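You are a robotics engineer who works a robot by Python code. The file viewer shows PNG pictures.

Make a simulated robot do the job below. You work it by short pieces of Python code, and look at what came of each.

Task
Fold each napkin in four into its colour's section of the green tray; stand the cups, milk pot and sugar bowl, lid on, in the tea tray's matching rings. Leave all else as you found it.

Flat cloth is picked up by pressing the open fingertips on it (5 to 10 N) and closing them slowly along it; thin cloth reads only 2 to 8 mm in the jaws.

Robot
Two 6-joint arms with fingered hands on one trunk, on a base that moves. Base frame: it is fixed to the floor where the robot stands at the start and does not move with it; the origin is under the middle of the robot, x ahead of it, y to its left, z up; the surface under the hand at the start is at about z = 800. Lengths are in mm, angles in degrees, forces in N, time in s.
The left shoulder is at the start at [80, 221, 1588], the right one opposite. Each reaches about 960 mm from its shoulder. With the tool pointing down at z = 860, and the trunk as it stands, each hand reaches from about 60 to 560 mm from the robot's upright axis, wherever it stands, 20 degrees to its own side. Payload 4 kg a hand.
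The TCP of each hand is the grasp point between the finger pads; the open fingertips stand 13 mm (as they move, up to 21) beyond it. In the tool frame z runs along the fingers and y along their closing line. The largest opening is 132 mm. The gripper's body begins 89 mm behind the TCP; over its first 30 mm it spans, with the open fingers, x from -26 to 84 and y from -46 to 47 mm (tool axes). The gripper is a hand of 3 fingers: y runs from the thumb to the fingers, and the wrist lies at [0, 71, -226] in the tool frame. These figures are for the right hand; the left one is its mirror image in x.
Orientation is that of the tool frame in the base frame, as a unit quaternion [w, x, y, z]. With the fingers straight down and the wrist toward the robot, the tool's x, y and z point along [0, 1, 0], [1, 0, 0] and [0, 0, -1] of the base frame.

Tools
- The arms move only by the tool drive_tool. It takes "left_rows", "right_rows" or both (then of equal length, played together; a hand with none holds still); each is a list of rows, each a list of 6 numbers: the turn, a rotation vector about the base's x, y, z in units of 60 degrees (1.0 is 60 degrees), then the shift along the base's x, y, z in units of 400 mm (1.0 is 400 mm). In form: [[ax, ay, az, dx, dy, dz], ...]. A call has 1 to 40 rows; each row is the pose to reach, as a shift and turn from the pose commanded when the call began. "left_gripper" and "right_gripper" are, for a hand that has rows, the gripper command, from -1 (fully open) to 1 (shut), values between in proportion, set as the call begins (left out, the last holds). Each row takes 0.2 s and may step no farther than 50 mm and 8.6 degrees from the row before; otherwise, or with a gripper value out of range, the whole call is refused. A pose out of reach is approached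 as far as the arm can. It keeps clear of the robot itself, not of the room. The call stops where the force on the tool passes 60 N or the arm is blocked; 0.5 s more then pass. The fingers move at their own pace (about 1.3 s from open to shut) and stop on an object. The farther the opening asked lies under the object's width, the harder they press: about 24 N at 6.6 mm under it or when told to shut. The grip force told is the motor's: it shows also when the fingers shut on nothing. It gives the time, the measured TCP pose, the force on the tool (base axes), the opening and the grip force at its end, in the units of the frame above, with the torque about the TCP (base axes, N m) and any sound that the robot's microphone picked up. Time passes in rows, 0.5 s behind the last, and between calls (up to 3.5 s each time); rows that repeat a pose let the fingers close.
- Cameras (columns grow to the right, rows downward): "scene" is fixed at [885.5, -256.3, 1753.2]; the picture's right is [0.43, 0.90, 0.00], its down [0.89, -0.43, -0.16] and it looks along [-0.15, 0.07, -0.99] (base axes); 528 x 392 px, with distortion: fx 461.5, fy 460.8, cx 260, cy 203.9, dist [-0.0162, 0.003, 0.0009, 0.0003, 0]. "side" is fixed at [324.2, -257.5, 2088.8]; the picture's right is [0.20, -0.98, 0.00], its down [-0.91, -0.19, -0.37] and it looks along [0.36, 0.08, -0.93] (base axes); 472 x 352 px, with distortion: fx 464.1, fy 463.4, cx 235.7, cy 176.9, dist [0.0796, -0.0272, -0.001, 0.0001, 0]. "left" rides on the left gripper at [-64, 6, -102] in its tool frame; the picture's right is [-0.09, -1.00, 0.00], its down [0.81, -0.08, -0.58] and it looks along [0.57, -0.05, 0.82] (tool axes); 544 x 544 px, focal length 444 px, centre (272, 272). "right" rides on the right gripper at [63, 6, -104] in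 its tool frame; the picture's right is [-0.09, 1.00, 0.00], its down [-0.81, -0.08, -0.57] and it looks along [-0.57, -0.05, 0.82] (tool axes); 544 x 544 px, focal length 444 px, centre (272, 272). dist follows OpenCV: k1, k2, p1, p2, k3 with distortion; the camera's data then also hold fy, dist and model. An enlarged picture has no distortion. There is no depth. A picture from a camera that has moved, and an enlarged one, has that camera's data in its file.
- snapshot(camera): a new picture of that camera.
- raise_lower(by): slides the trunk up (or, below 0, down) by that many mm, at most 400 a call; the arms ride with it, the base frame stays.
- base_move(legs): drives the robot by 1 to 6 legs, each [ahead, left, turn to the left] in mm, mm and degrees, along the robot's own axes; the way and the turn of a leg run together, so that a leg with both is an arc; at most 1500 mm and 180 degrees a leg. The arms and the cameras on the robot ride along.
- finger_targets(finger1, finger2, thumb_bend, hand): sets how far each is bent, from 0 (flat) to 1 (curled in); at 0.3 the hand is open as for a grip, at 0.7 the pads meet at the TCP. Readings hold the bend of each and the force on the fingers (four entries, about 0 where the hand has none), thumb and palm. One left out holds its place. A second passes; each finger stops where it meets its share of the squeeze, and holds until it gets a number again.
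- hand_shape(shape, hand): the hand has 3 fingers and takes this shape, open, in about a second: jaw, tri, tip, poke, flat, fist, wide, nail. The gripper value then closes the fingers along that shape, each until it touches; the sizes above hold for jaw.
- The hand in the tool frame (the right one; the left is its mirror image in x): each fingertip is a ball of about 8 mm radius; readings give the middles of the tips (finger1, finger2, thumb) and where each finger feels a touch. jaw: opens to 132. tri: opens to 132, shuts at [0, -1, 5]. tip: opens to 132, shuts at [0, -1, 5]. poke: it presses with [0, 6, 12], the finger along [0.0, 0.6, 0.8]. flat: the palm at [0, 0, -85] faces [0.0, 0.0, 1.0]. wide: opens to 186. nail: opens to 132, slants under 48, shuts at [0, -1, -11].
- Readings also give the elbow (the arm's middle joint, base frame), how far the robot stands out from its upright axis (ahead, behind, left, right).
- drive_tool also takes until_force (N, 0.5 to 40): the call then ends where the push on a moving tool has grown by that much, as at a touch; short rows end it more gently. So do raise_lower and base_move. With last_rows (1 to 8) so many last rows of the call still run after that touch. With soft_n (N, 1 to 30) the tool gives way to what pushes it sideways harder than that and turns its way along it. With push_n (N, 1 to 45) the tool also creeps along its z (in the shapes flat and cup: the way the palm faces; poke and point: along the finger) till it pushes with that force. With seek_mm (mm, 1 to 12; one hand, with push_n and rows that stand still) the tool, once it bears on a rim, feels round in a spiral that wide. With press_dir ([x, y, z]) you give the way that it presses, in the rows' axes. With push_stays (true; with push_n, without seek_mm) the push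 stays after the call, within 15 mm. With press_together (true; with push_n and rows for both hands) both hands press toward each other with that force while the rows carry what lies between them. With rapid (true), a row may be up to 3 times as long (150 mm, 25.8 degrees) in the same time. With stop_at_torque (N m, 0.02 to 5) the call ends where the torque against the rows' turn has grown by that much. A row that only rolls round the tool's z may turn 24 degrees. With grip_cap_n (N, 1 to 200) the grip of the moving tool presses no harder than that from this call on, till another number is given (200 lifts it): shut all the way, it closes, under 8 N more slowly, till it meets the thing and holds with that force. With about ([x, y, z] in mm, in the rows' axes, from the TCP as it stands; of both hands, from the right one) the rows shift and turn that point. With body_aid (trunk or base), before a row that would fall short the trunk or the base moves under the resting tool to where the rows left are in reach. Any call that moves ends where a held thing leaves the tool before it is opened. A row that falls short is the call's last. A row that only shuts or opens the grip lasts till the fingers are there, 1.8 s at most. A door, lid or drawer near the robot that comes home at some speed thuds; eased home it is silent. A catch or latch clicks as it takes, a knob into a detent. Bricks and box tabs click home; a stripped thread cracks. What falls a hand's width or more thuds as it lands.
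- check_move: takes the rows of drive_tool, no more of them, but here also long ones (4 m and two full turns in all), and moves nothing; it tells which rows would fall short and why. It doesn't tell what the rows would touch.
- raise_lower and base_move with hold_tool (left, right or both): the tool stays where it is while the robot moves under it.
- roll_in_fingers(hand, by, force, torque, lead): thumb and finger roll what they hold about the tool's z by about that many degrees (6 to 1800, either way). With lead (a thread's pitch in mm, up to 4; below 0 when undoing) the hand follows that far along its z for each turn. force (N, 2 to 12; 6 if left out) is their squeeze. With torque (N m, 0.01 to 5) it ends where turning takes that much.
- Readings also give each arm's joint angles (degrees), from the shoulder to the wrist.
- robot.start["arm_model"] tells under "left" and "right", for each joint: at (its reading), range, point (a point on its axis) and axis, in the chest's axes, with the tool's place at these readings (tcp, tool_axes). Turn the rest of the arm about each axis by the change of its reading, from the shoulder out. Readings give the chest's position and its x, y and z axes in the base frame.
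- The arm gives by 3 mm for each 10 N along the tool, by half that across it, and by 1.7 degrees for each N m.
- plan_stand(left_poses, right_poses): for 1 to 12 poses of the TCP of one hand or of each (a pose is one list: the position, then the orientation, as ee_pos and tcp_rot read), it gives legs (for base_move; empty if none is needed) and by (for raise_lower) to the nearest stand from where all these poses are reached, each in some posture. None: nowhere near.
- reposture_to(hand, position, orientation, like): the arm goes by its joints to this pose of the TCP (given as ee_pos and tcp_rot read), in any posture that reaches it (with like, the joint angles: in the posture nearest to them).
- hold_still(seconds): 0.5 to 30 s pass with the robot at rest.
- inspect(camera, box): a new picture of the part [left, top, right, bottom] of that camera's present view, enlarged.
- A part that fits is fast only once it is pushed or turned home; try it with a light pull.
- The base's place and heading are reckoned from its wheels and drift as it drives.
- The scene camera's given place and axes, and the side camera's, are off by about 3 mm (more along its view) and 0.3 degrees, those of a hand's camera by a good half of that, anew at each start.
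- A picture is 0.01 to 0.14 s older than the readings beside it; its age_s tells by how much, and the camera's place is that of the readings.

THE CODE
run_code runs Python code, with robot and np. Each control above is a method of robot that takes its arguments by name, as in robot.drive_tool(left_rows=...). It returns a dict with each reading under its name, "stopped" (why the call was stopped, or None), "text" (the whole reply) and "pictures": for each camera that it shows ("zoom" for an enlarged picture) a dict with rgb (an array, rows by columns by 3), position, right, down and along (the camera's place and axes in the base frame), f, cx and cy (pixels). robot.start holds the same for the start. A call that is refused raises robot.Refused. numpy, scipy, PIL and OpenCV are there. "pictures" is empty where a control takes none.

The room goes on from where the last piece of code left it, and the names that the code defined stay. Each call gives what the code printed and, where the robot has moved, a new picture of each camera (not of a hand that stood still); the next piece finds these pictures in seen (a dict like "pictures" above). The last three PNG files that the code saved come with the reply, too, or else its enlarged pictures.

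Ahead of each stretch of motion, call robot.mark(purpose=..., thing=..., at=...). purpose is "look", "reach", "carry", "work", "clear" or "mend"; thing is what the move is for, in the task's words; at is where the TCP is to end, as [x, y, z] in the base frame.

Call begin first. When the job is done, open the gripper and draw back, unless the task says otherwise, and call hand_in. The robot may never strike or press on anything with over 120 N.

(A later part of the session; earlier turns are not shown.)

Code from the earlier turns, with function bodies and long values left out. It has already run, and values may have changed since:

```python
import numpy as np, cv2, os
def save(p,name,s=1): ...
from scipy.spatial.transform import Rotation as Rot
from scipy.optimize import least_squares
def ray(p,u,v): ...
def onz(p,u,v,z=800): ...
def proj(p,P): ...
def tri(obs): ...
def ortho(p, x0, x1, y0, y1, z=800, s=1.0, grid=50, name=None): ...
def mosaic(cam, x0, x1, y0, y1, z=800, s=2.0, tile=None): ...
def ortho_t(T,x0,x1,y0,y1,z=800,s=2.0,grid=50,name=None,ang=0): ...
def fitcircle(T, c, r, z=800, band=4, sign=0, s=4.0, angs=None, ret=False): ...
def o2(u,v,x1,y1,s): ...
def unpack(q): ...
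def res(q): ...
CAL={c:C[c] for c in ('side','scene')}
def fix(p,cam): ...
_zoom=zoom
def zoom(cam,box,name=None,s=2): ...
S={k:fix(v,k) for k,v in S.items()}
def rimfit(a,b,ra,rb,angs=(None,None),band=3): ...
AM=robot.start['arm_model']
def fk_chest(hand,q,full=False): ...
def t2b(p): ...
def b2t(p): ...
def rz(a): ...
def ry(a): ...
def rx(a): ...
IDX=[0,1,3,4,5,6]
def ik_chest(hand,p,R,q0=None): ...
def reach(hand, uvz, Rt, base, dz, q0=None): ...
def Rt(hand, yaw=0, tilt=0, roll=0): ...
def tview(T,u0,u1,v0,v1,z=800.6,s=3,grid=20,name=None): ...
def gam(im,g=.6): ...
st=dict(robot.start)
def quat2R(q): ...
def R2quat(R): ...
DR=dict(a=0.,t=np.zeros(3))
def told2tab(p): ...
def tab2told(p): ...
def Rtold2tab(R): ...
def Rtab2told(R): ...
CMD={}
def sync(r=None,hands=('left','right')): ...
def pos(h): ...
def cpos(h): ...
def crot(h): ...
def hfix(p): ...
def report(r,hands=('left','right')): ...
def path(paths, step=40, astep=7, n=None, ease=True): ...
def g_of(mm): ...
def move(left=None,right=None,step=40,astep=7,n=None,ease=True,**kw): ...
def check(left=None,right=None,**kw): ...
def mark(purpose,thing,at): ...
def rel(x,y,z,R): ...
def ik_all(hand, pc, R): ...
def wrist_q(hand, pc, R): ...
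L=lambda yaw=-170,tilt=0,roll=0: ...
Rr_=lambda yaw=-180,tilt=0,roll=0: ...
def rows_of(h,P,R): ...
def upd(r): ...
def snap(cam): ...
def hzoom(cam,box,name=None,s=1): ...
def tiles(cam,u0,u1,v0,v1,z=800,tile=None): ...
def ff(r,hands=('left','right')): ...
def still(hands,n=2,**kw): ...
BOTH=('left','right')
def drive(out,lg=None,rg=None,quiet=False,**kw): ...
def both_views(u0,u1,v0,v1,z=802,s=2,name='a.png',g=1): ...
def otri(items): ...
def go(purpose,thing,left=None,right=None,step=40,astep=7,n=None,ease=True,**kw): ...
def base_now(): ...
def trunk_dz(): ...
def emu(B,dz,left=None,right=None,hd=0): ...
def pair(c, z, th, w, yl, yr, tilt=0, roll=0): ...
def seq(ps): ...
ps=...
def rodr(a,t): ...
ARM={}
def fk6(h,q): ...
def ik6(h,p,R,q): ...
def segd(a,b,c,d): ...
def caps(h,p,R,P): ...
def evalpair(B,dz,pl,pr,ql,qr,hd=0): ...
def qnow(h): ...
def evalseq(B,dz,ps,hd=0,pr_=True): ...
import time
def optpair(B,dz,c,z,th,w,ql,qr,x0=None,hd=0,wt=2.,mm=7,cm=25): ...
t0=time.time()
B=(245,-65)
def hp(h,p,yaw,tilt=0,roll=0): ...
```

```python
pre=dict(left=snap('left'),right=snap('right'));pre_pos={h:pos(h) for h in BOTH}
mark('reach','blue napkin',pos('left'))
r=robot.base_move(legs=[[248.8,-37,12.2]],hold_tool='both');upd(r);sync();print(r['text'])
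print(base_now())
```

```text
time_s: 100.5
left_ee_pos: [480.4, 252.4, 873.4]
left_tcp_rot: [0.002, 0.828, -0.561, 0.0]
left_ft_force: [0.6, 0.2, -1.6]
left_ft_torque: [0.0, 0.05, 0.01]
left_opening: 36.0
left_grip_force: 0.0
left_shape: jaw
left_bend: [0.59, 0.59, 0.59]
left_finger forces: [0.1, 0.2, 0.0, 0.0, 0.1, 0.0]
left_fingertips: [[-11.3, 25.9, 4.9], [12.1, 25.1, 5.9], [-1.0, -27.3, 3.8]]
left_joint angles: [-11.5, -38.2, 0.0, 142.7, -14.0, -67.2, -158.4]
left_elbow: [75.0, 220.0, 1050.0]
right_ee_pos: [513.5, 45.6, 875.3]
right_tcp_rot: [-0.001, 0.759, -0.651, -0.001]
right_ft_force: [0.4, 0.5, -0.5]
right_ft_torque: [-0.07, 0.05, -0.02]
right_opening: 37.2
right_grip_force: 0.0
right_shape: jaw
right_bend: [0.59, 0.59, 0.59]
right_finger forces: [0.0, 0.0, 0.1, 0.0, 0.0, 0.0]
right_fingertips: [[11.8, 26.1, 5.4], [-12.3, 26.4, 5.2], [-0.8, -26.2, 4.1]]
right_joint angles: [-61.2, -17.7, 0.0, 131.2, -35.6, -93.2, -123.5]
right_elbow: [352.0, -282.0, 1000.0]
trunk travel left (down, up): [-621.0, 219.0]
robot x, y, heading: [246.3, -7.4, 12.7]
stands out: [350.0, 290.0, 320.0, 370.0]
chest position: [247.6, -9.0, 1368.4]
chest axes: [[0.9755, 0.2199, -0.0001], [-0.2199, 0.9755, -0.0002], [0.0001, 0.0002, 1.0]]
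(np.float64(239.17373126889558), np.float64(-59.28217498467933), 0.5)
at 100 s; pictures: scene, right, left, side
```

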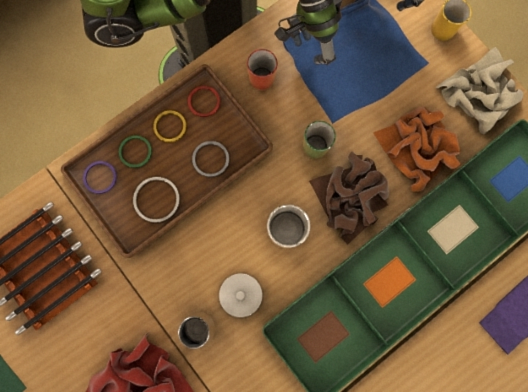

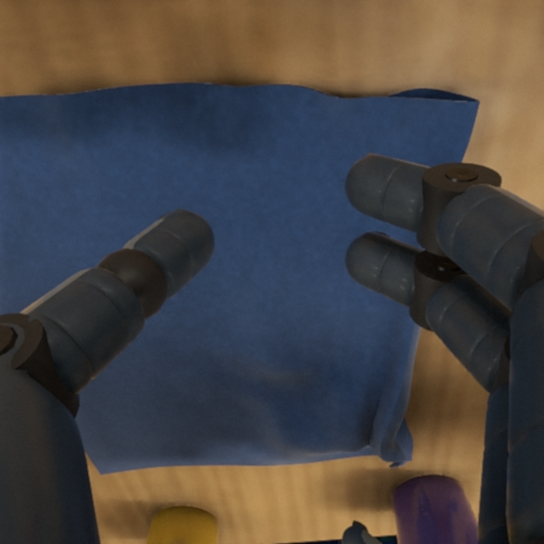

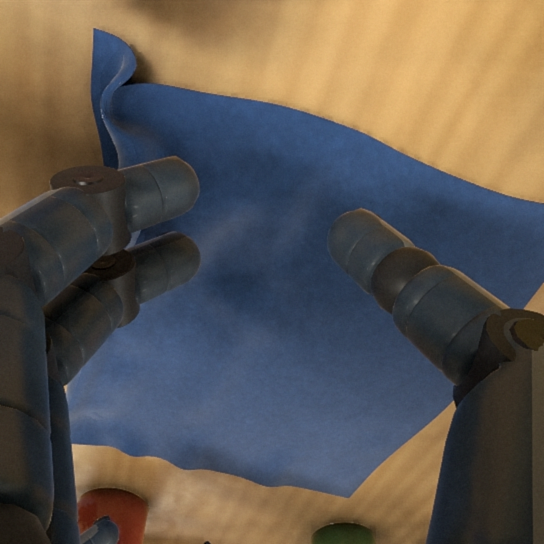

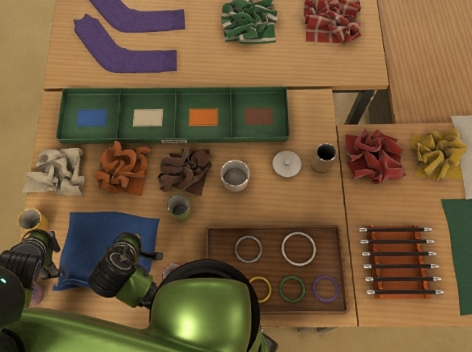

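```python
post=dict(left=snap('left'),right=snap('right'))
def refine(p,uv,w=5):
    g=cv2.cvtColor(np.ascontiguousarray(p['rgb']),cv2.COLOR_RGB2GRAY)
    return cv2.cornerSubPix(g,np.array([[uv]],np.float32),(w,w),(-1,-1),(3,30,.01))[0,0]
pairs=[('left',(75,10),(94,29),806),('left',(345,493),(349,497),801.5),('right',(487,108),(479,101),808),('right',(110,477),(101,473),801.5)]
A=[];Bq=[]
for h,a,b,z in pairs:
    pa=onz(pre[h],*refine(pre[h],a,3),z);pb=onz(post[h],*refine(post[h],b,3),z);A.append(pa);Bq.append(pb);print(h,b2t(pa),b2t(pb),b2t(pa-pb))
def fit_drift(true,seen_):
    true=np.array(true);seen_=np.array(seen_);c=seen_.mean(0)
    f=least_squares(lambda x:np.r_[(((seen_-c)@rz(x[0]).T+c+[x[1],x[2],0]-true)[:,:2]).ravel()/.6,x[0]/.5],[0,0,0])
    R=rz(f.x[0]);t=c-R@c+[f.x[1],f.x[2],0];print('corr',f.x,'res',f.fun.round(1))
    return f.x[0],t
def apply_drift(a,t):
    DR['t']=rz(a)@DR['t']+t;DR['a']+=a
apply_drift(*fit_drift(A,Bq));print(DR,pos('left'),pos('right'),base_now())
```

```text
left [451.24 172.7  806.  ] [451.75 173.01 806.  ] [-0.51 -0.31  0.  ]
left [ 647.02 -102.03  801.5 ] [ 648.03 -100.93  801.5 ] [-1.01 -1.1   0.  ]
right [432.54 -70.71 808.  ] [434.08 -70.8  808.  ] [-1.53  0.09  0.  ]
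right [667.99 153.41 801.5 ] [669.08 153.88 801.5 ] [-1.1  -0.47  0.  ]
corr [-0.13 -0.92 -0.66] res [-0.4  0.1 -0.7  0.6  0.5 -0.4  0.6 -0.3 -0.3]
{'a': np.float64(-0.1283848711624605), 't': array([-1.26,  0.53,  0.  ])} [522.09 144.79 873.4 ] [510.27 -64.3  875.3 ] (np.float64(237.9190644112366), np.float64(-59.03106400578758), np.float64(0.37161512883754))
at 100 s; pictures: none, as the robot has not moved
```

```python
def tips(h):
    p=np.array(st[h+'_ee_pos']);R=quat2R(st[h+'_tcp_rot'])
    return np.array([t2b(told2tab(p+R@np.array(t))) for t in st[h+'_fingertips']])
def show_tips(cam,h,w=24):
    P=tips(h);c=proj(S[cam],P.mean(0))[0];H,W=S[cam]['rgb'].shape[:2];hh=w*H/W
    x0=np.clip(c[0]-w,0,W-2*w);y0=np.clip(c[1]-hh,0,H-2*hh)
    p=zoom(cam,[x0,y0,x0+2*w,y0+2*hh]);im=gam(cv2.resize(p['rgb'],(640,475)),.7);k=640/p['rgb'].shape[1]
    for X in P:
        uv=(proj(p,X)[0]+.5)*k-.5;rad=8*p['f']/((X-p['position'])@p['along'])*k
        cv2.circle(im,(int(uv[0]*8),int(uv[1]*8)),int(rad*8),(255,255,0),1,cv2.LINE_AA,3)
    return im
save(np.vstack([np.hstack([show_tips(c,h) for h in BOTH]) for c in('scene','side')]),'a.png')
ims=[]
for h in BOTH:
    p=snap(h);im=gam(p['rgb'],.7).copy()
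    for X in tips(h):
        uv=proj(p,X)[0];rad=8*p['f']/((X-p['position'])@p['along'])
        cv2.circle(im,(int(uv[0]*8),int(uv[1]*8)),int(rad*8),(255,255,0),1,cv2.LINE_AA,3)
    ims.append(im[120:330,120:430])
save(np.hstack(ims),'b.png',2.3)
```

```text
at 100 s; pictures: a.png, b.png
```

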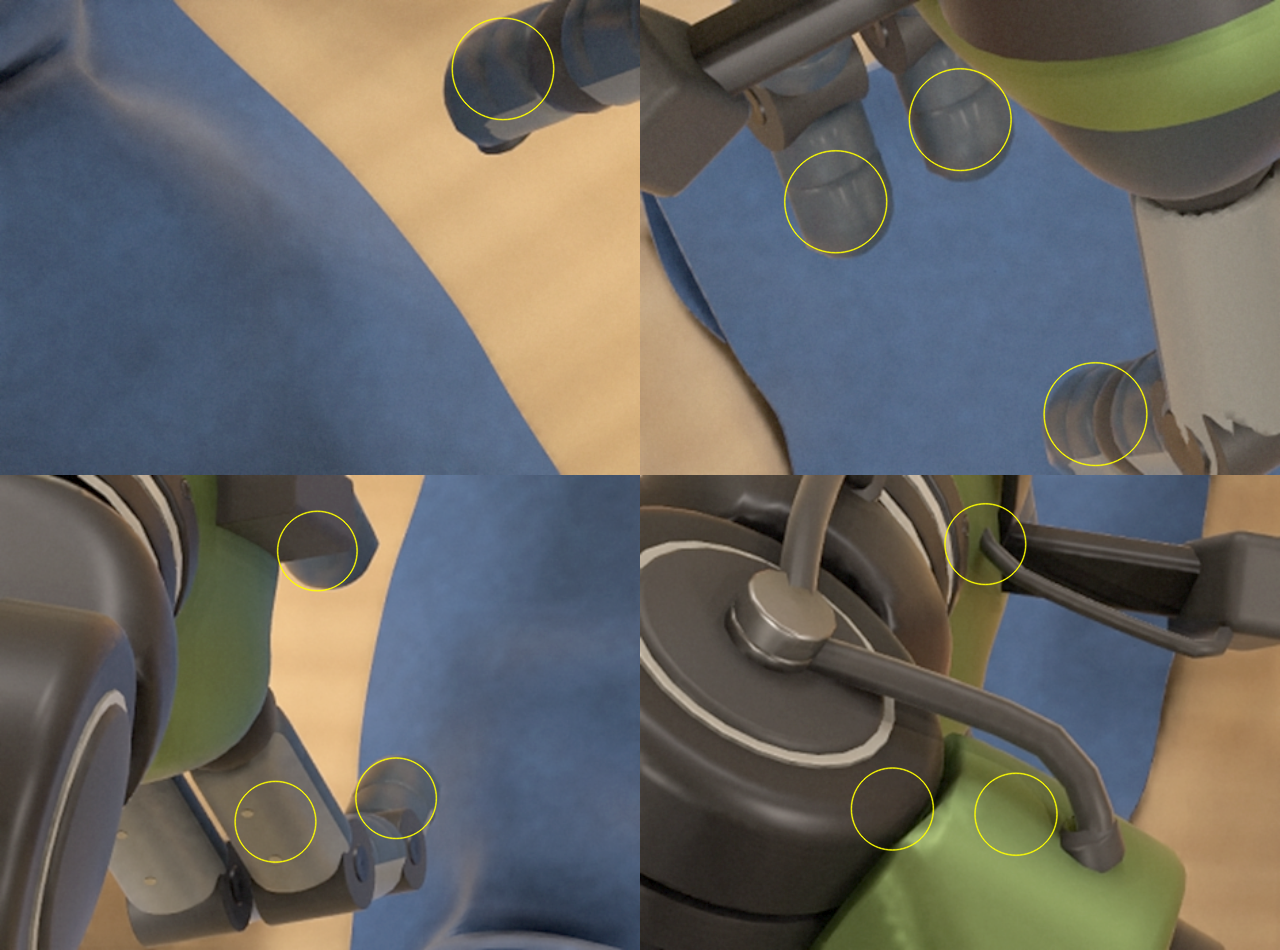

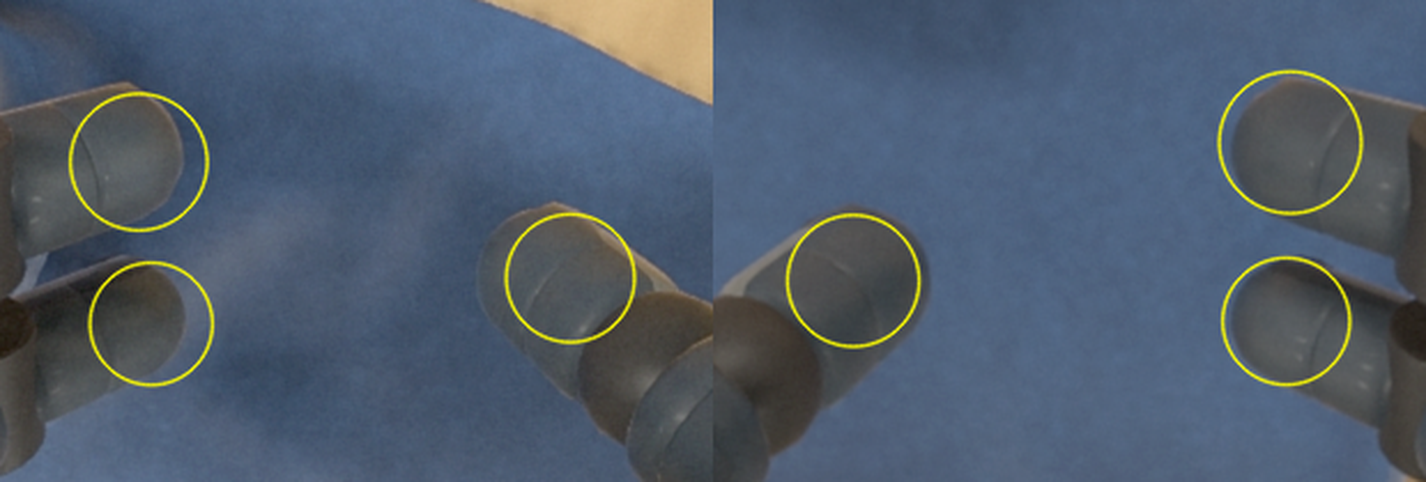

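```python
HC={'left':(2.7,.3),'right':(-1.2,-.55)}
def hfix(p,cam=None):
    q=dict(p);R=rz(DR['a'])
    for k in('right','down','along'): q[k]=R@np.array(p[k])
    q['position']=R@np.array(p['position'])+DR['t']
    if cam:
        t,a=HC[cam];q['position']=q['position']+t*q['right'];a=np.radians(a)
        q['along'],q['right']=np.cos(a)*q['along']+np.sin(a)*q['right'],np.cos(a)*q['right']-np.sin(a)*q['along']
    return q
def snap(cam):
    p=robot.snapshot(camera=cam)['pictures'][cam]
    return fix(p,cam) if cam in CAL else hfix(p,cam)
def hzoom(cam,box,name=None,s=1): return hfix(_zoom(cam,box,name,s),cam)
def pinch(hands=BOTH,f=7,cap=7):
    r=still(hands,4,push_n=f,quiet=True)
    print('pressed',[(pos(h).round(1),st[h+'_ft_force'],st[h+'_ft_torque']) for h in hands])
    kw={('lg' if h=='left' else 'rg'):0 for h in hands}
    r=still(hands,5,push_n=f,grip_cap_n=cap,**kw);ff(r,hands)
    for h in hands:   # the commanded pose lies deeper by the arm's give
        p,R=CMD[h];CMD[h]=(p-np.array([0,0,.45*max(0,r[h+'_ft_force'][2])]),R)
    return r
r=go('reach','blue napkin',[((543,143,845),L(-178)),((545,143,819),L(-178))],[((524,-72,845),Rr_(-175)),((526,-73,819),Rr_(-175))],step=25,lg=34,rg=34)
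r=pinch()
_=both_views(420,740,-130,230,g=.8)
```

```text
t 102.7 stopped None
  left [545.4 143.9 818.6] F [0.6, -0.3, -0.9] open 34.1 grip 0.1 q [-7.3, -35.0, 0.0, 132.2, -6.7, -58.0, -169.7]
  right [527.2 -72.5 818.5] F [0.1, 0.4, -0.3] open 34.1 grip 0.1 q [-57.1, -19.1, 0.0, 122.6, -34.8, -83.6, -119.9]
pressed [(array([546.3, 143.3, 814.8]), [-0.6, 2.5, 8.4], [-0.06, 0.14, -0.01]), (array([527.1, -72.6, 814.4]), [0.2, -1.7, 10.4], [-0.05, -0.02, 0.01])]
t 105.9 stopped None
  left [546.1 143.3 814.8] F [1.0, 0.3, 6.5] open 1.6 grip 0.1 q [-7.5, -35.1, 0.0, 131.5, -7.0, -56.7, -169.3]
  right [527.2 -72.2 815.4] F [-0.3, 0.5, 9.7] open 0.0 grip 0.0 q [-57.0, -19.2, 0.0, 122.0, -34.8, -82.8, -119.6]
   left fingers [0.0, 0.0, 0.1, 0.0, 0.1, 0.1] tips [[-10.8, 8.9, 4.4], [12.8, 6.7, 4.8], [0.0, -8.5, 3.6]] tq [-0.02, 0.12, 0.0]
   right fingers [0.0, 0.0, 0.0, 0.1, 0.1, 0.1] tips [[12.4, 9.1, 5.8], [-12.0, 8.2, 5.6], [-0.4, -11.6, 4.9]] tq [-0.07, 0.05, -0.02]
at 106 s; pictures: scene, right, left, side, a.png
```

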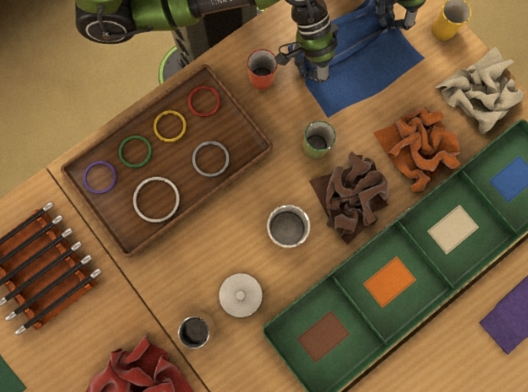

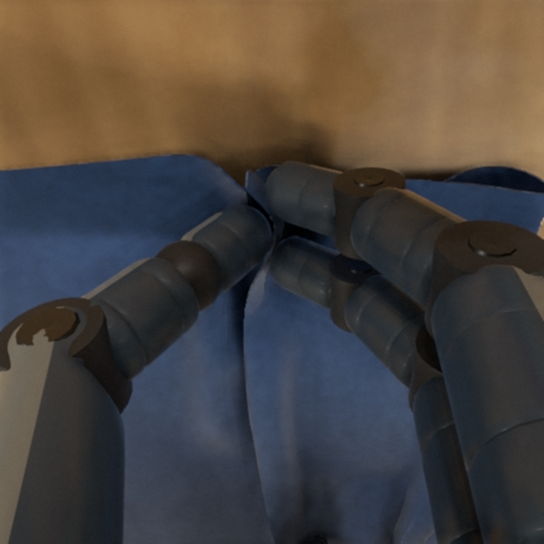

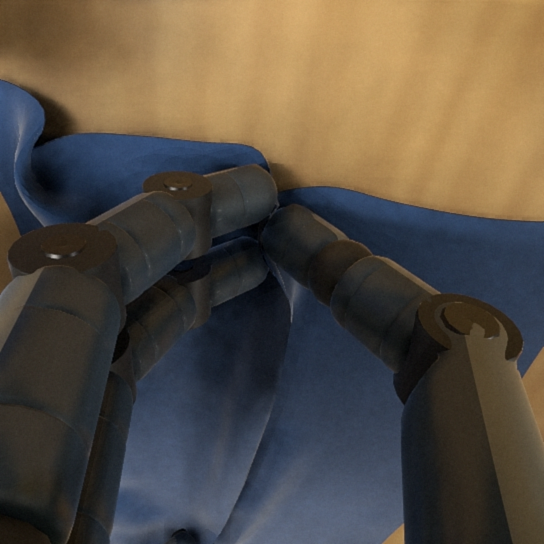

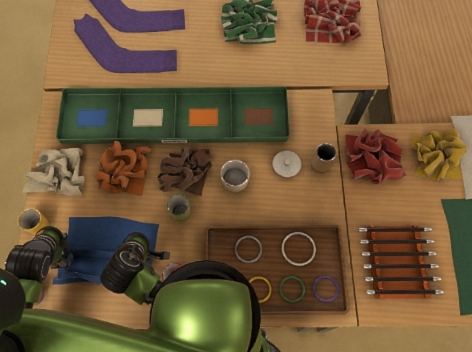

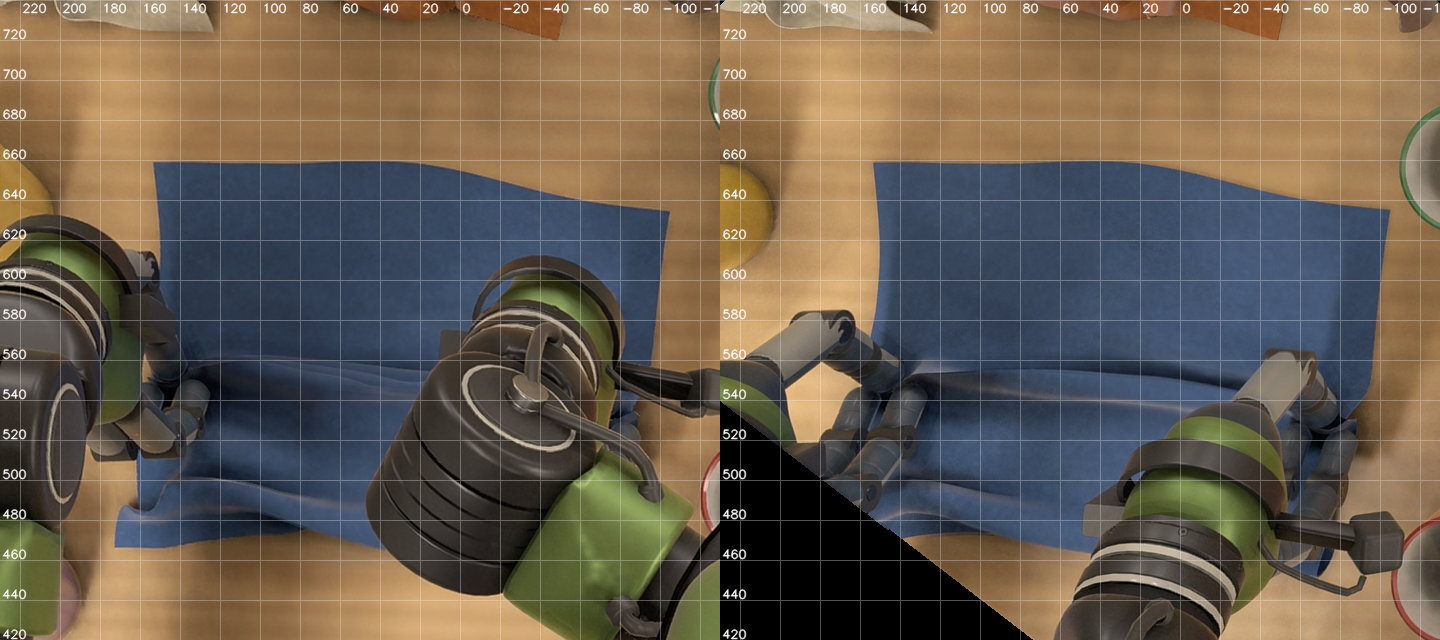

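```python
r=go('work','blue napkin',[(547,142,822),(553,141,845)],[(528,-71,822),(536,-70,845)],step=10,lg=0,rg=0,grip_cap_n=16);ff(r)
a=snap('left');b=snap('right');save(np.hstack([a['rgb'],b['rgb']]),'a.png')
```

```text
t 108.0 stopped None
  left [552.6 141.1 843.9] F [0.3, -0.2, -1.7] open 0.0 grip 16.4 q [-8.0, -33.6, 0.0, 135.7, -7.0, -62.8, -169.5]
  right [536.  -70.7 845.3] F [0.1, 0.4, -0.5] open 0.0 grip 16.2 q [-55.6, -17.4, 0.0, 125.8, -34.0, -86.9, -123.9]
   left fingers [0.0, 0.1, 0.0, 0.1, 0.0, 0.0] tips [[-11.8, 2.3, 5.0], [12.0, 3.7, 6.1], [-0.6, -7.4, 3.9]] tq [0.07, 0.0, -0.02]
   right fingers [0.0, 0.0, 0.0, 0.1, 0.0, 0.0] tips [[11.9, 4.4, 5.2], [-11.5, 5.3, 4.6], [0.1, -8.4, 4.7]] tq [-0.05, 0.01, -0.03]
at 108 s; pictures: scene, right, left, side, a.png
```

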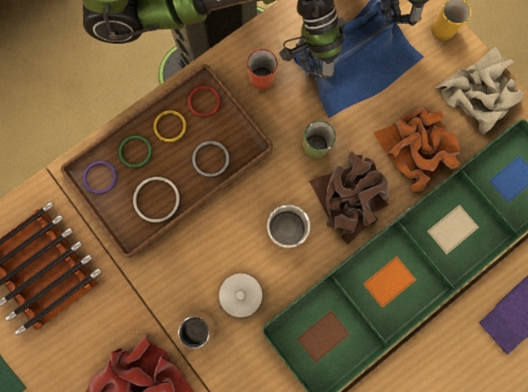

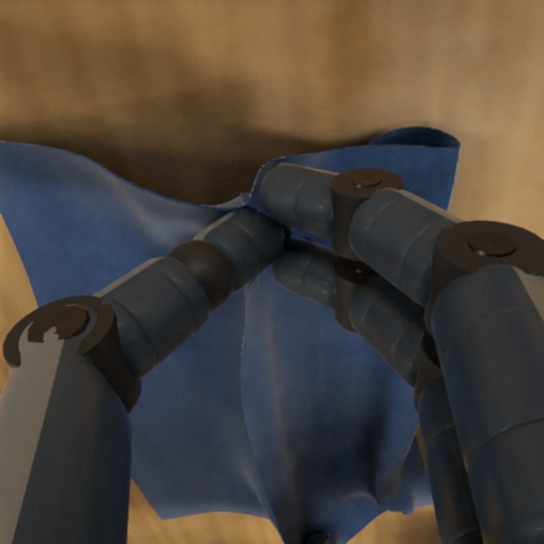

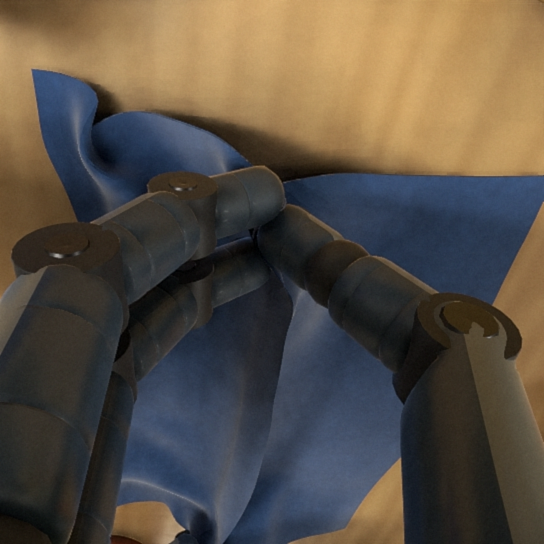

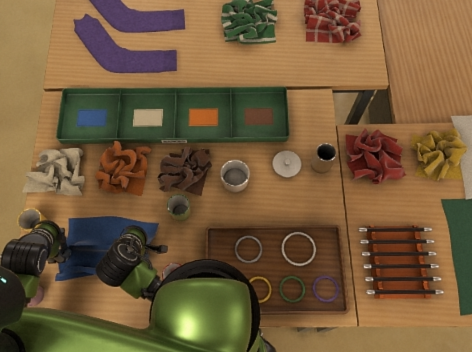

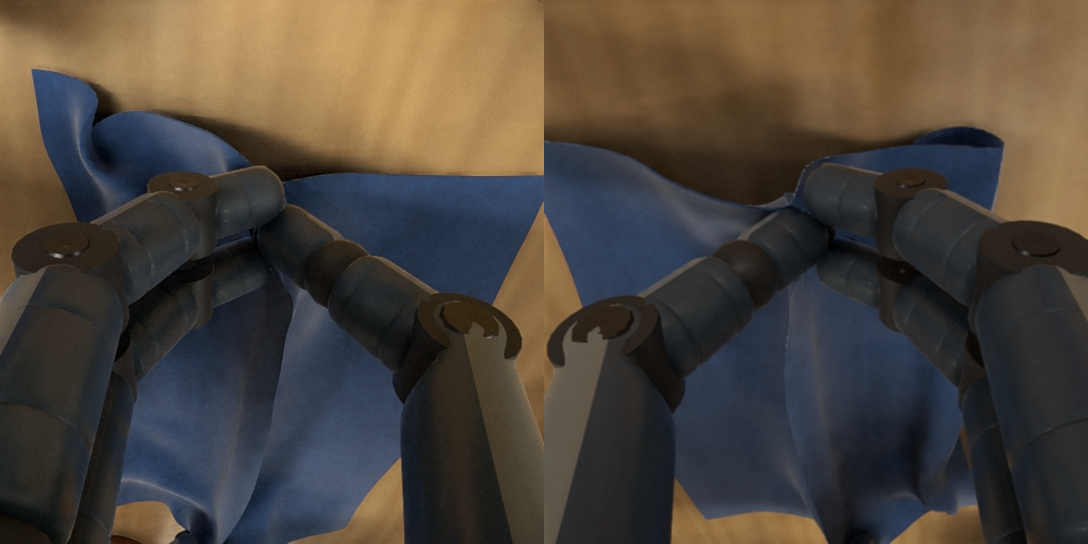

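```python
def trunk(by,**kw):
    r=robot.raise_lower(by=by,**kw);upd(r);sync();report(r);print('dz',trunk_dz());return r
mark('work','blue napkin',pos('left')+[0,0,110])
r=trunk(110)
_=zoom('scene',[250,0,450,150],'a.png')
```

```text
t 109.9 stopped None
  left [552.9 141.3 953.1] F [0.3, 0.4, -1.6] open 0.0 grip 16.2 q [-8.0, -33.6, 0.0, 135.6, -7.0, -62.7, -169.6]
  right [535.7 -70.6 954.3] F [-0.3, 0.3, -0.4] open 0.0 grip 15.7 q [-55.7, -17.4, 0.0, 125.6, -34.1, -86.8, -123.8]
dz 109.10000000000014
at 110 s; pictures: scene, right, left, side, a.png
```

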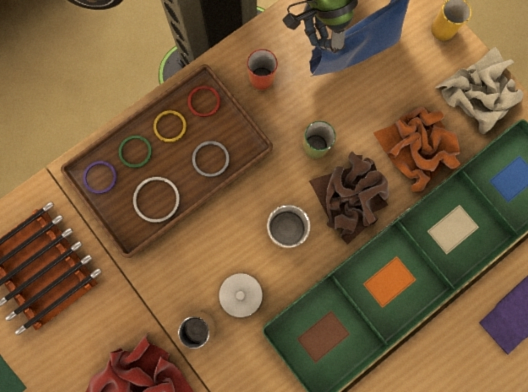

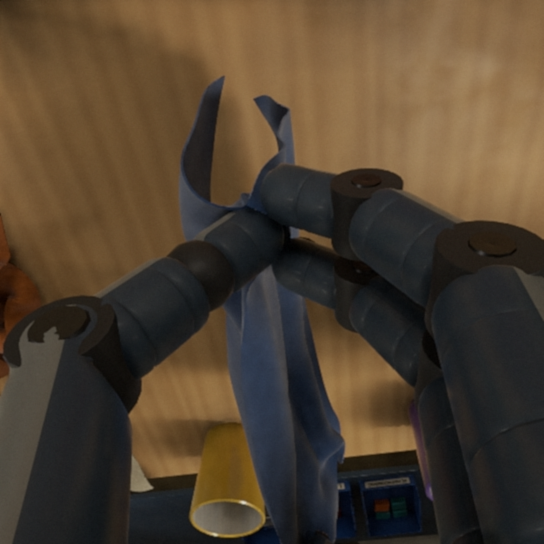

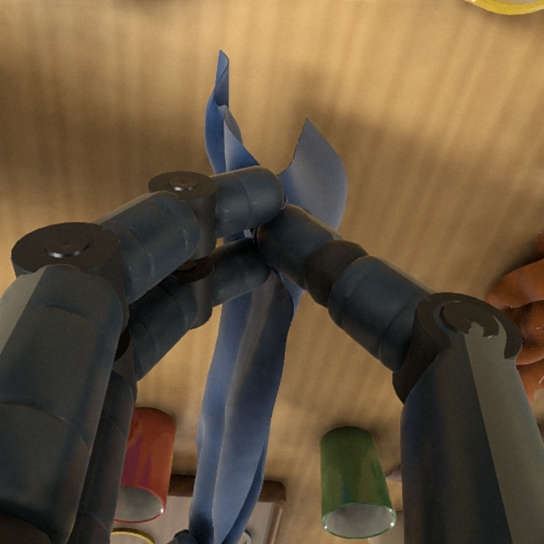

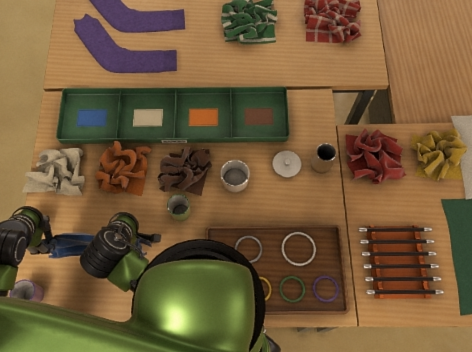

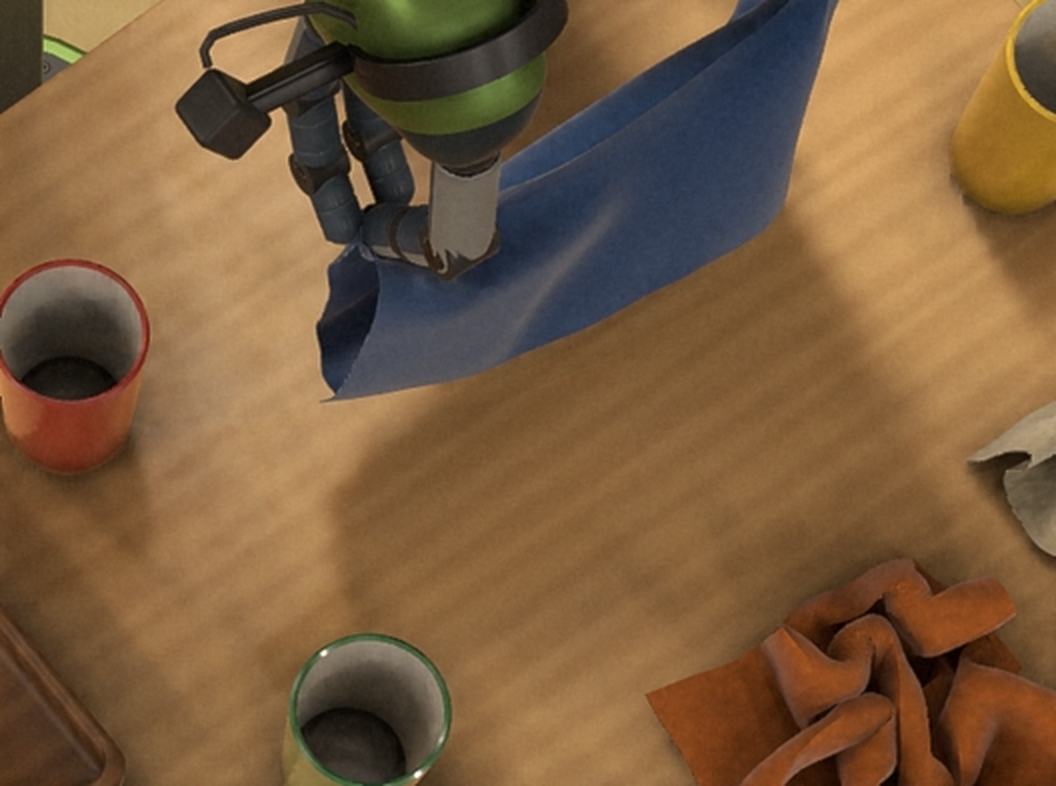

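```python
a=hzoom('left',[170,30,380,240]);b=hzoom('right',[150,50,360,260])
save(gam(np.hstack([a['rgb'],b['rgb']]),.7),'b.png',1.3)
a=hzoom('left',[140,330,354,544]);b=hzoom('right',[190,330,404,544])
save(gam(np.hstack([a['rgb'],b['rgb']]),.7),'c.png',1.3)
ps=zoom('scene',[250,0,450,150]);pl_=snap('left');pr_=snap('right')
X,e=tri([(pr_,224,75),(ps,320/2,401/2)]);print('far layer R',b2t(X),e)
X,e=tri([(pl_,306,119),(ps,785/2,205/2)]);print('far layer L',b2t(X),e)
X,e=tri([(pl_,221,50),(pr_,343,448)]);print('near layer L',b2t(X),e)
```

```text
far layer R [554.66 -96.49 859.72] [0.0, 0.0]
far layer L [583.71 137.09 800.8 ] [6.7, 6.7]
near layer L [530.88 173.5  859.58] [0.8, 0.8]
at 115 s; pictures: b.png, c.png
```

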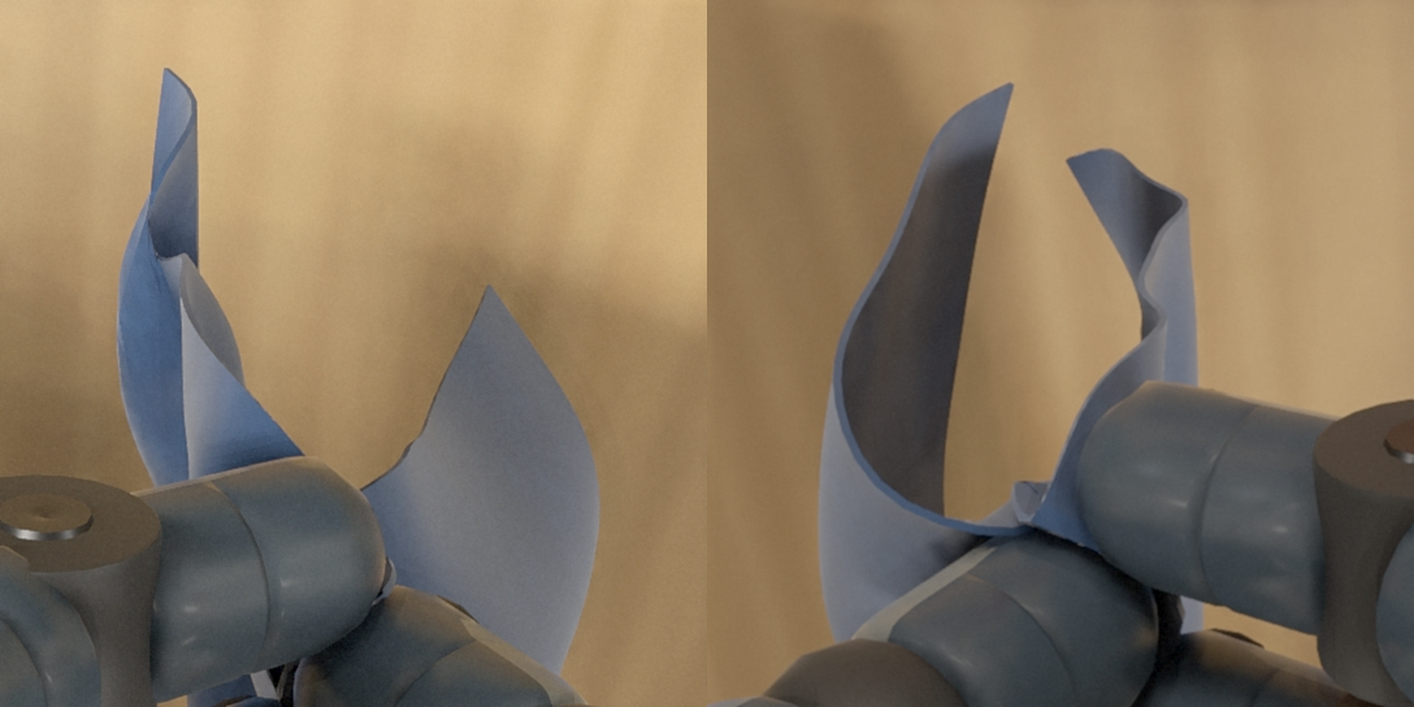

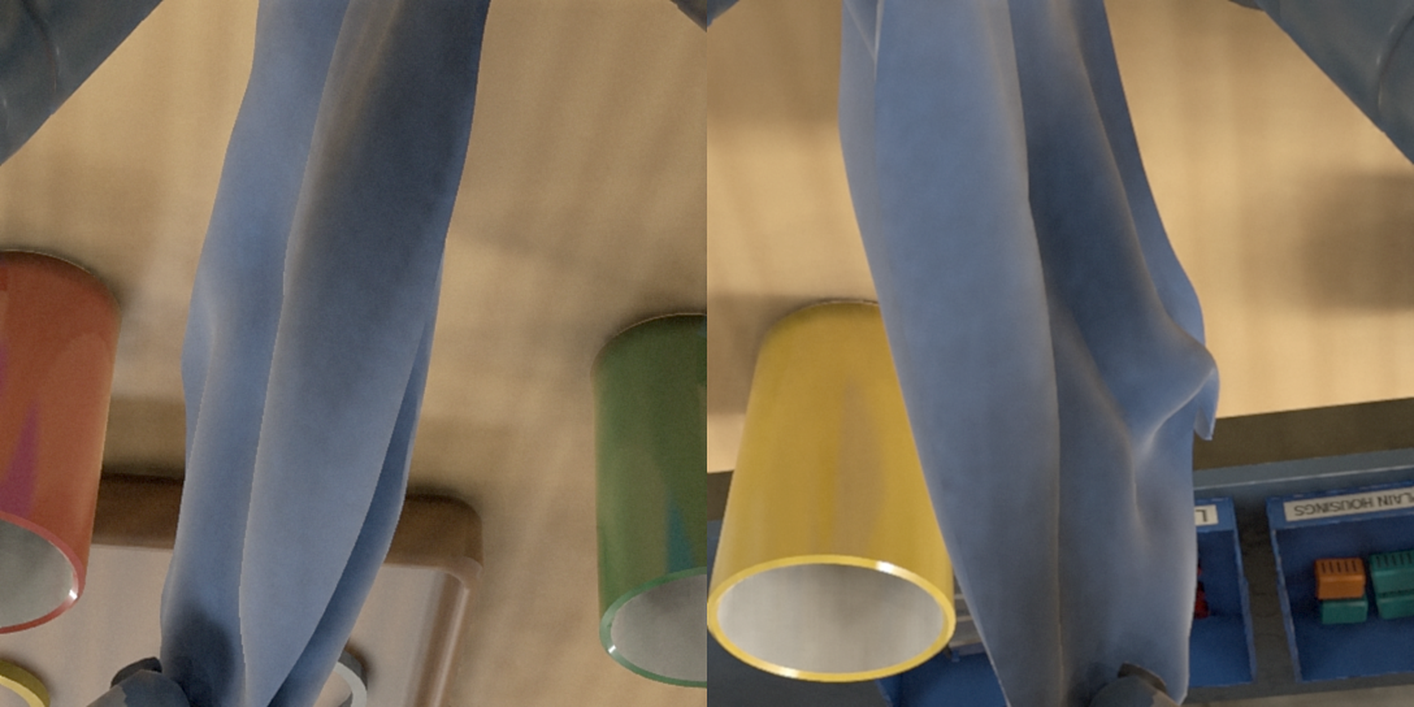

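```python
def plan_turn(W,w,x0,mm=7):
    bu,bv,bh=base_now();B=(bu,bv);dz=trunk_dz();ql,qr=qnow('left'),qnow('right');ps=[];x=np.array(x0,float)
    for c,z,th in W:
        x,pp,cost=optpair(B,dz,c,z,th,w,ql,qr,x0=x,hd=bh,mm=mm)
        o,cl=evalpair(B,dz,*pp,ql,qr,bh);ql,qr=o['left'][0],o['right'][0];ps.append(pp)
        print(c,z,th,x.round(0),round(o['left'][1]),round(o['right'][1]),round(cl))
    return ps
W=[((556,15),953,25),((564,-20),950,58),((568,-45),938,86),((568,20),872,88),((568,85),821,88)]
ps=plan_turn(W,107.5,[-160,0,0,-190,0,0])
r=check(*seq(ps),step=22)
```

```text
(556, 15) 953 25 [-155.    0.    0. -203.    0.   -0.] 10 7 87
(564, -20) 950 58 [-132.    1.    4. -201.    5.   -3.] 7 7 50
(568, -45) 938 86 [-128.    3.   14. -204.    8.   -3.] 7 7 30
(568, 20) 872 88 [-113.    6.    7. -211.    5.   -1.] 8 7 25
(568, 85) 821 88 [-108.    4.    4. -218.    4.   -2.] 17 7 25
24 rows: every row is in reach
left fingertips at the last pose, as now bent (base frame): [[420.0, 182.0, 816.0], [444.0, 179.0, 817.0], [433.0, 191.0, 818.0]]
right fingertips at the last pose, as now bent (base frame): [[651.0, 212.0, 817.0], [632.0, 227.0, 816.0], [649.0, 229.0, 818.0]]
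at 118 s; pictures: scene, side
```

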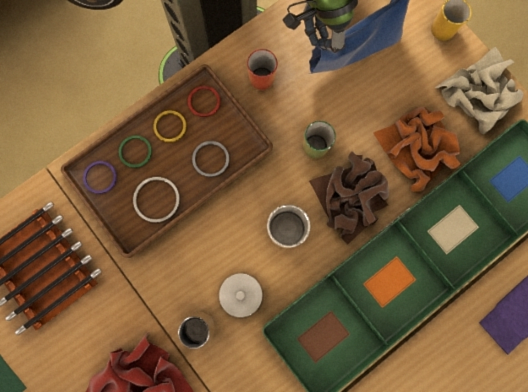

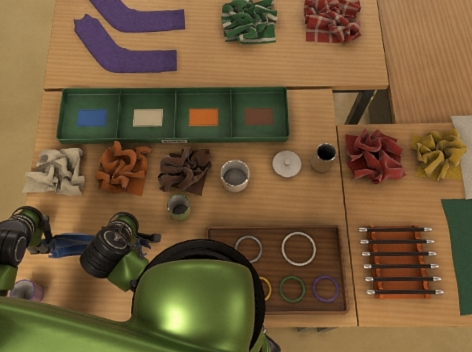

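```python
def rew(pp,w):
    (a,Ra),(b,Rb)=pp;c=(a+b)/2;d=(a-b)/np.linalg.norm(a-b)*w;return (c+d,Ra),(c-d,Rb)
r=go('work','blue napkin',*seq([rew(ps[0],106.5),rew(ps[1],105),rew(ps[2],103.5)]),step=24);ff(r)
```

```text
t 125.4 stopped None
  left [465.8 -37.9 938.7] F [3.9, 1.7, -1.4] open 0.0 grip 16.0 q [-65.7, -24.4, 0.0, 128.6, -34.0, -107.8, -69.1]
  right [671.3 -51.7 938.4] F [-4.3, -0.4, -0.4] open 0.0 grip 16.4 q [-39.5, -6.9, 0.0, 112.1, -18.2, -62.4, -163.6]
   left fingers [0.0, 0.0, 0.1, 0.0, 0.1, 0.0] tips [[-11.8, 2.3, 5.0], [11.9, 3.8, 4.9], [-0.6, -7.4, 3.9]] tq [-0.14, 0.05, -0.04]
   right fingers [0.0, 0.0, 0.0, 0.0, 0.0, 0.0] tips [[11.9, 3.1, 3.8], [-12.0, 5.1, 5.9], [0.1, -8.4, 4.7]] tq [-0.06, -0.11, 0.06]
at 125 s; pictures: scene, right, left, side
```

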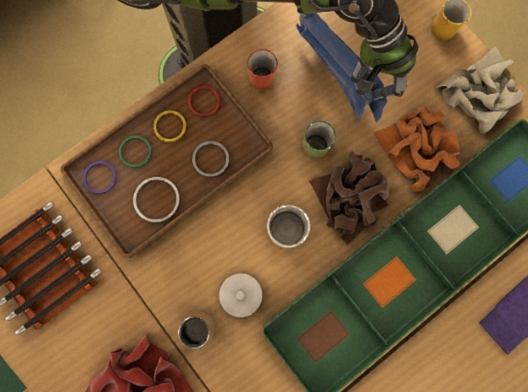

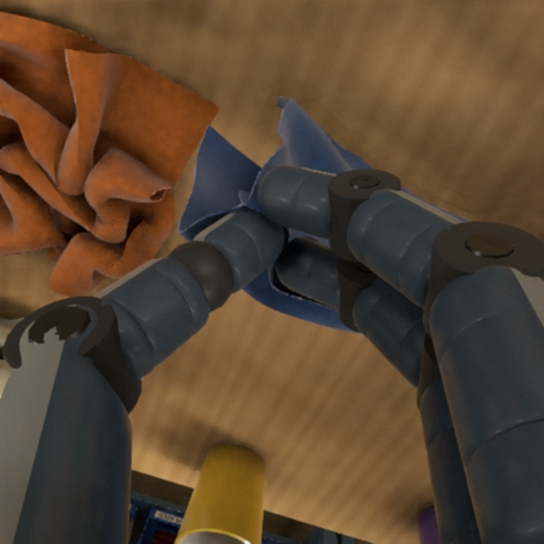

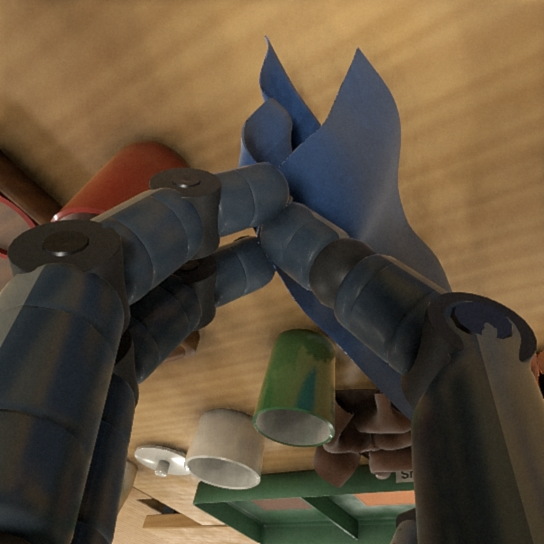

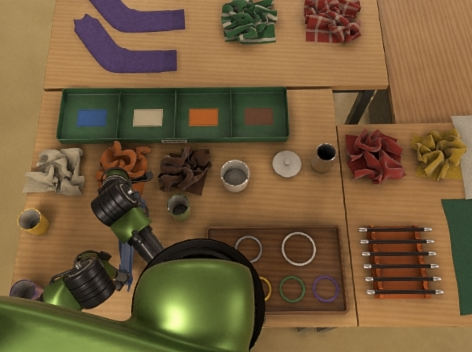

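```python
r=go('work','blue napkin',*seq([rew(ps[3],103.5),rew(ps[4],104)]),step=18);ff(r)
_=both_views(420,740,-110,190,g=.8)
```

```text
t 132.2 stopped None
  left [464.6  88.7 821.9] F [2.7, -0.2, -0.9] open 0.0 grip 15.9 q [-49.7, -32.1, 0.0, 113.0, -34.6, -97.5, -56.4]
  right [671.9  82.3 821.9] F [-2.4, -0.8, 0.1] open 0.0 grip 16.0 q [-49.1, 8.3, 0.0, 76.6, -15.2, -44.5, -163.2]
   left fingers [0.1, 0.0, 0.0, 0.1, 0.1, 0.0] tips [[-11.8, 2.3, 5.0], [11.7, 4.2, 6.3], [-0.6, -7.4, 3.9]] tq [0.12, 0.12, -0.01]
   right fingers [0.0, 0.1, 0.1, 0.0, 0.1, 0.1] tips [[11.9, 3.1, 3.8], [-11.9, 5.9, 4.3], [0.0, -6.9, 3.0]] tq [0.02, -0.1, 0.02]
at 132 s; pictures: scene, right, left, side, a.png
```

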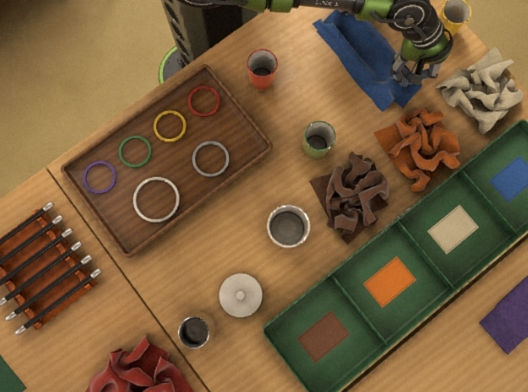

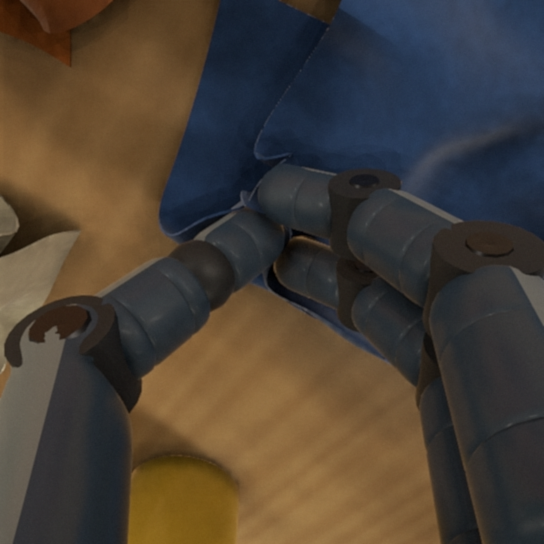

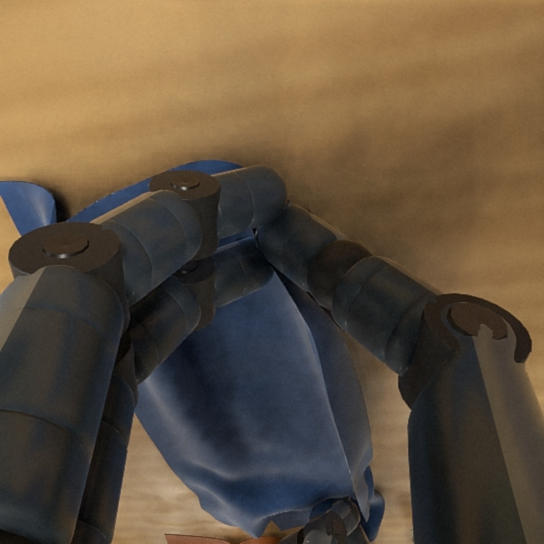

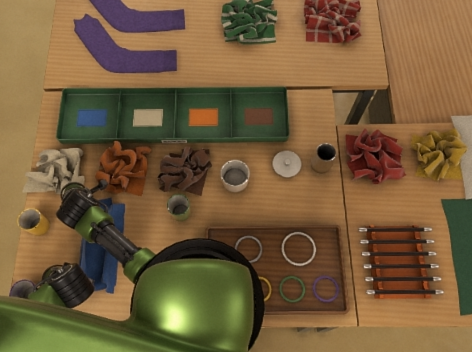

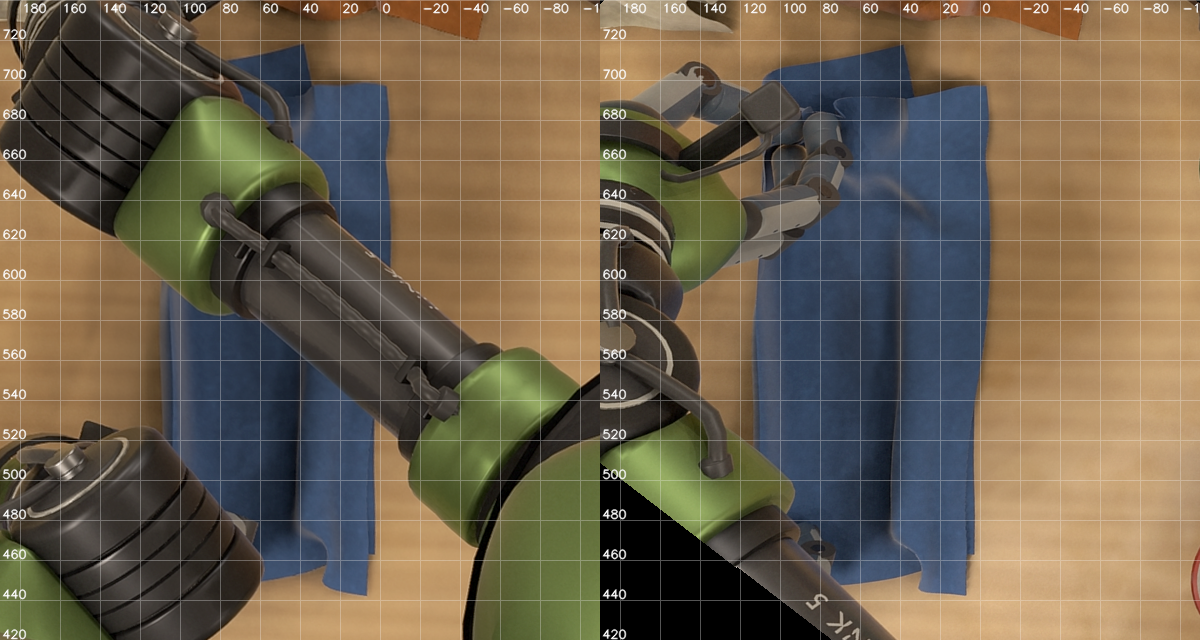

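```python
pl=[(cpos('left')+[2,20,3],crot('left')),(cpos('left')+[3,40,-1],crot('left'))]
pr=[(cpos('right')+[2,24,3],rz(1)@crot('right')),(cpos('right')+[2,47,-1],rz(3)@crot('right'))]
r=go('work','blue napkin',pl,pr,step=12);ff(r)
_=both_views(420,740,-110,190,g=.8)
```

```text
t 134.9 stopped None
  left [467.4 128.5 821.3] F [1.9, -0.1, -1.0] open 0.0 grip 15.9 q [-38.1, -35.8, 0.0, 114.7, -37.1, -89.1, -64.4]
  right [674.1 129.9 821.1] F [-1.5, -0.5, 0.8] open 0.0 grip 16.7 q [-52.2, 14.7, 0.0, 68.0, -15.9, -42.4, -162.3]
   left fingers [0.0, 0.1, 0.0, 0.0, 0.0, 0.0] tips [[-11.8, 2.3, 5.0], [11.7, 4.2, 6.3], [-0.6, -7.4, 3.9]] tq [0.09, 0.05, -0.02]
   right fingers [0.0, 0.0, 0.0, 0.0, 0.1, 0.0] tips [[11.9, 3.1, 3.8], [-11.9, 5.3, 4.9], [0.0, -6.9, 3.0]] tq [-0.04, 0.0, 0.02]
at 135 s; pictures: scene, right, left, side, a.png
```

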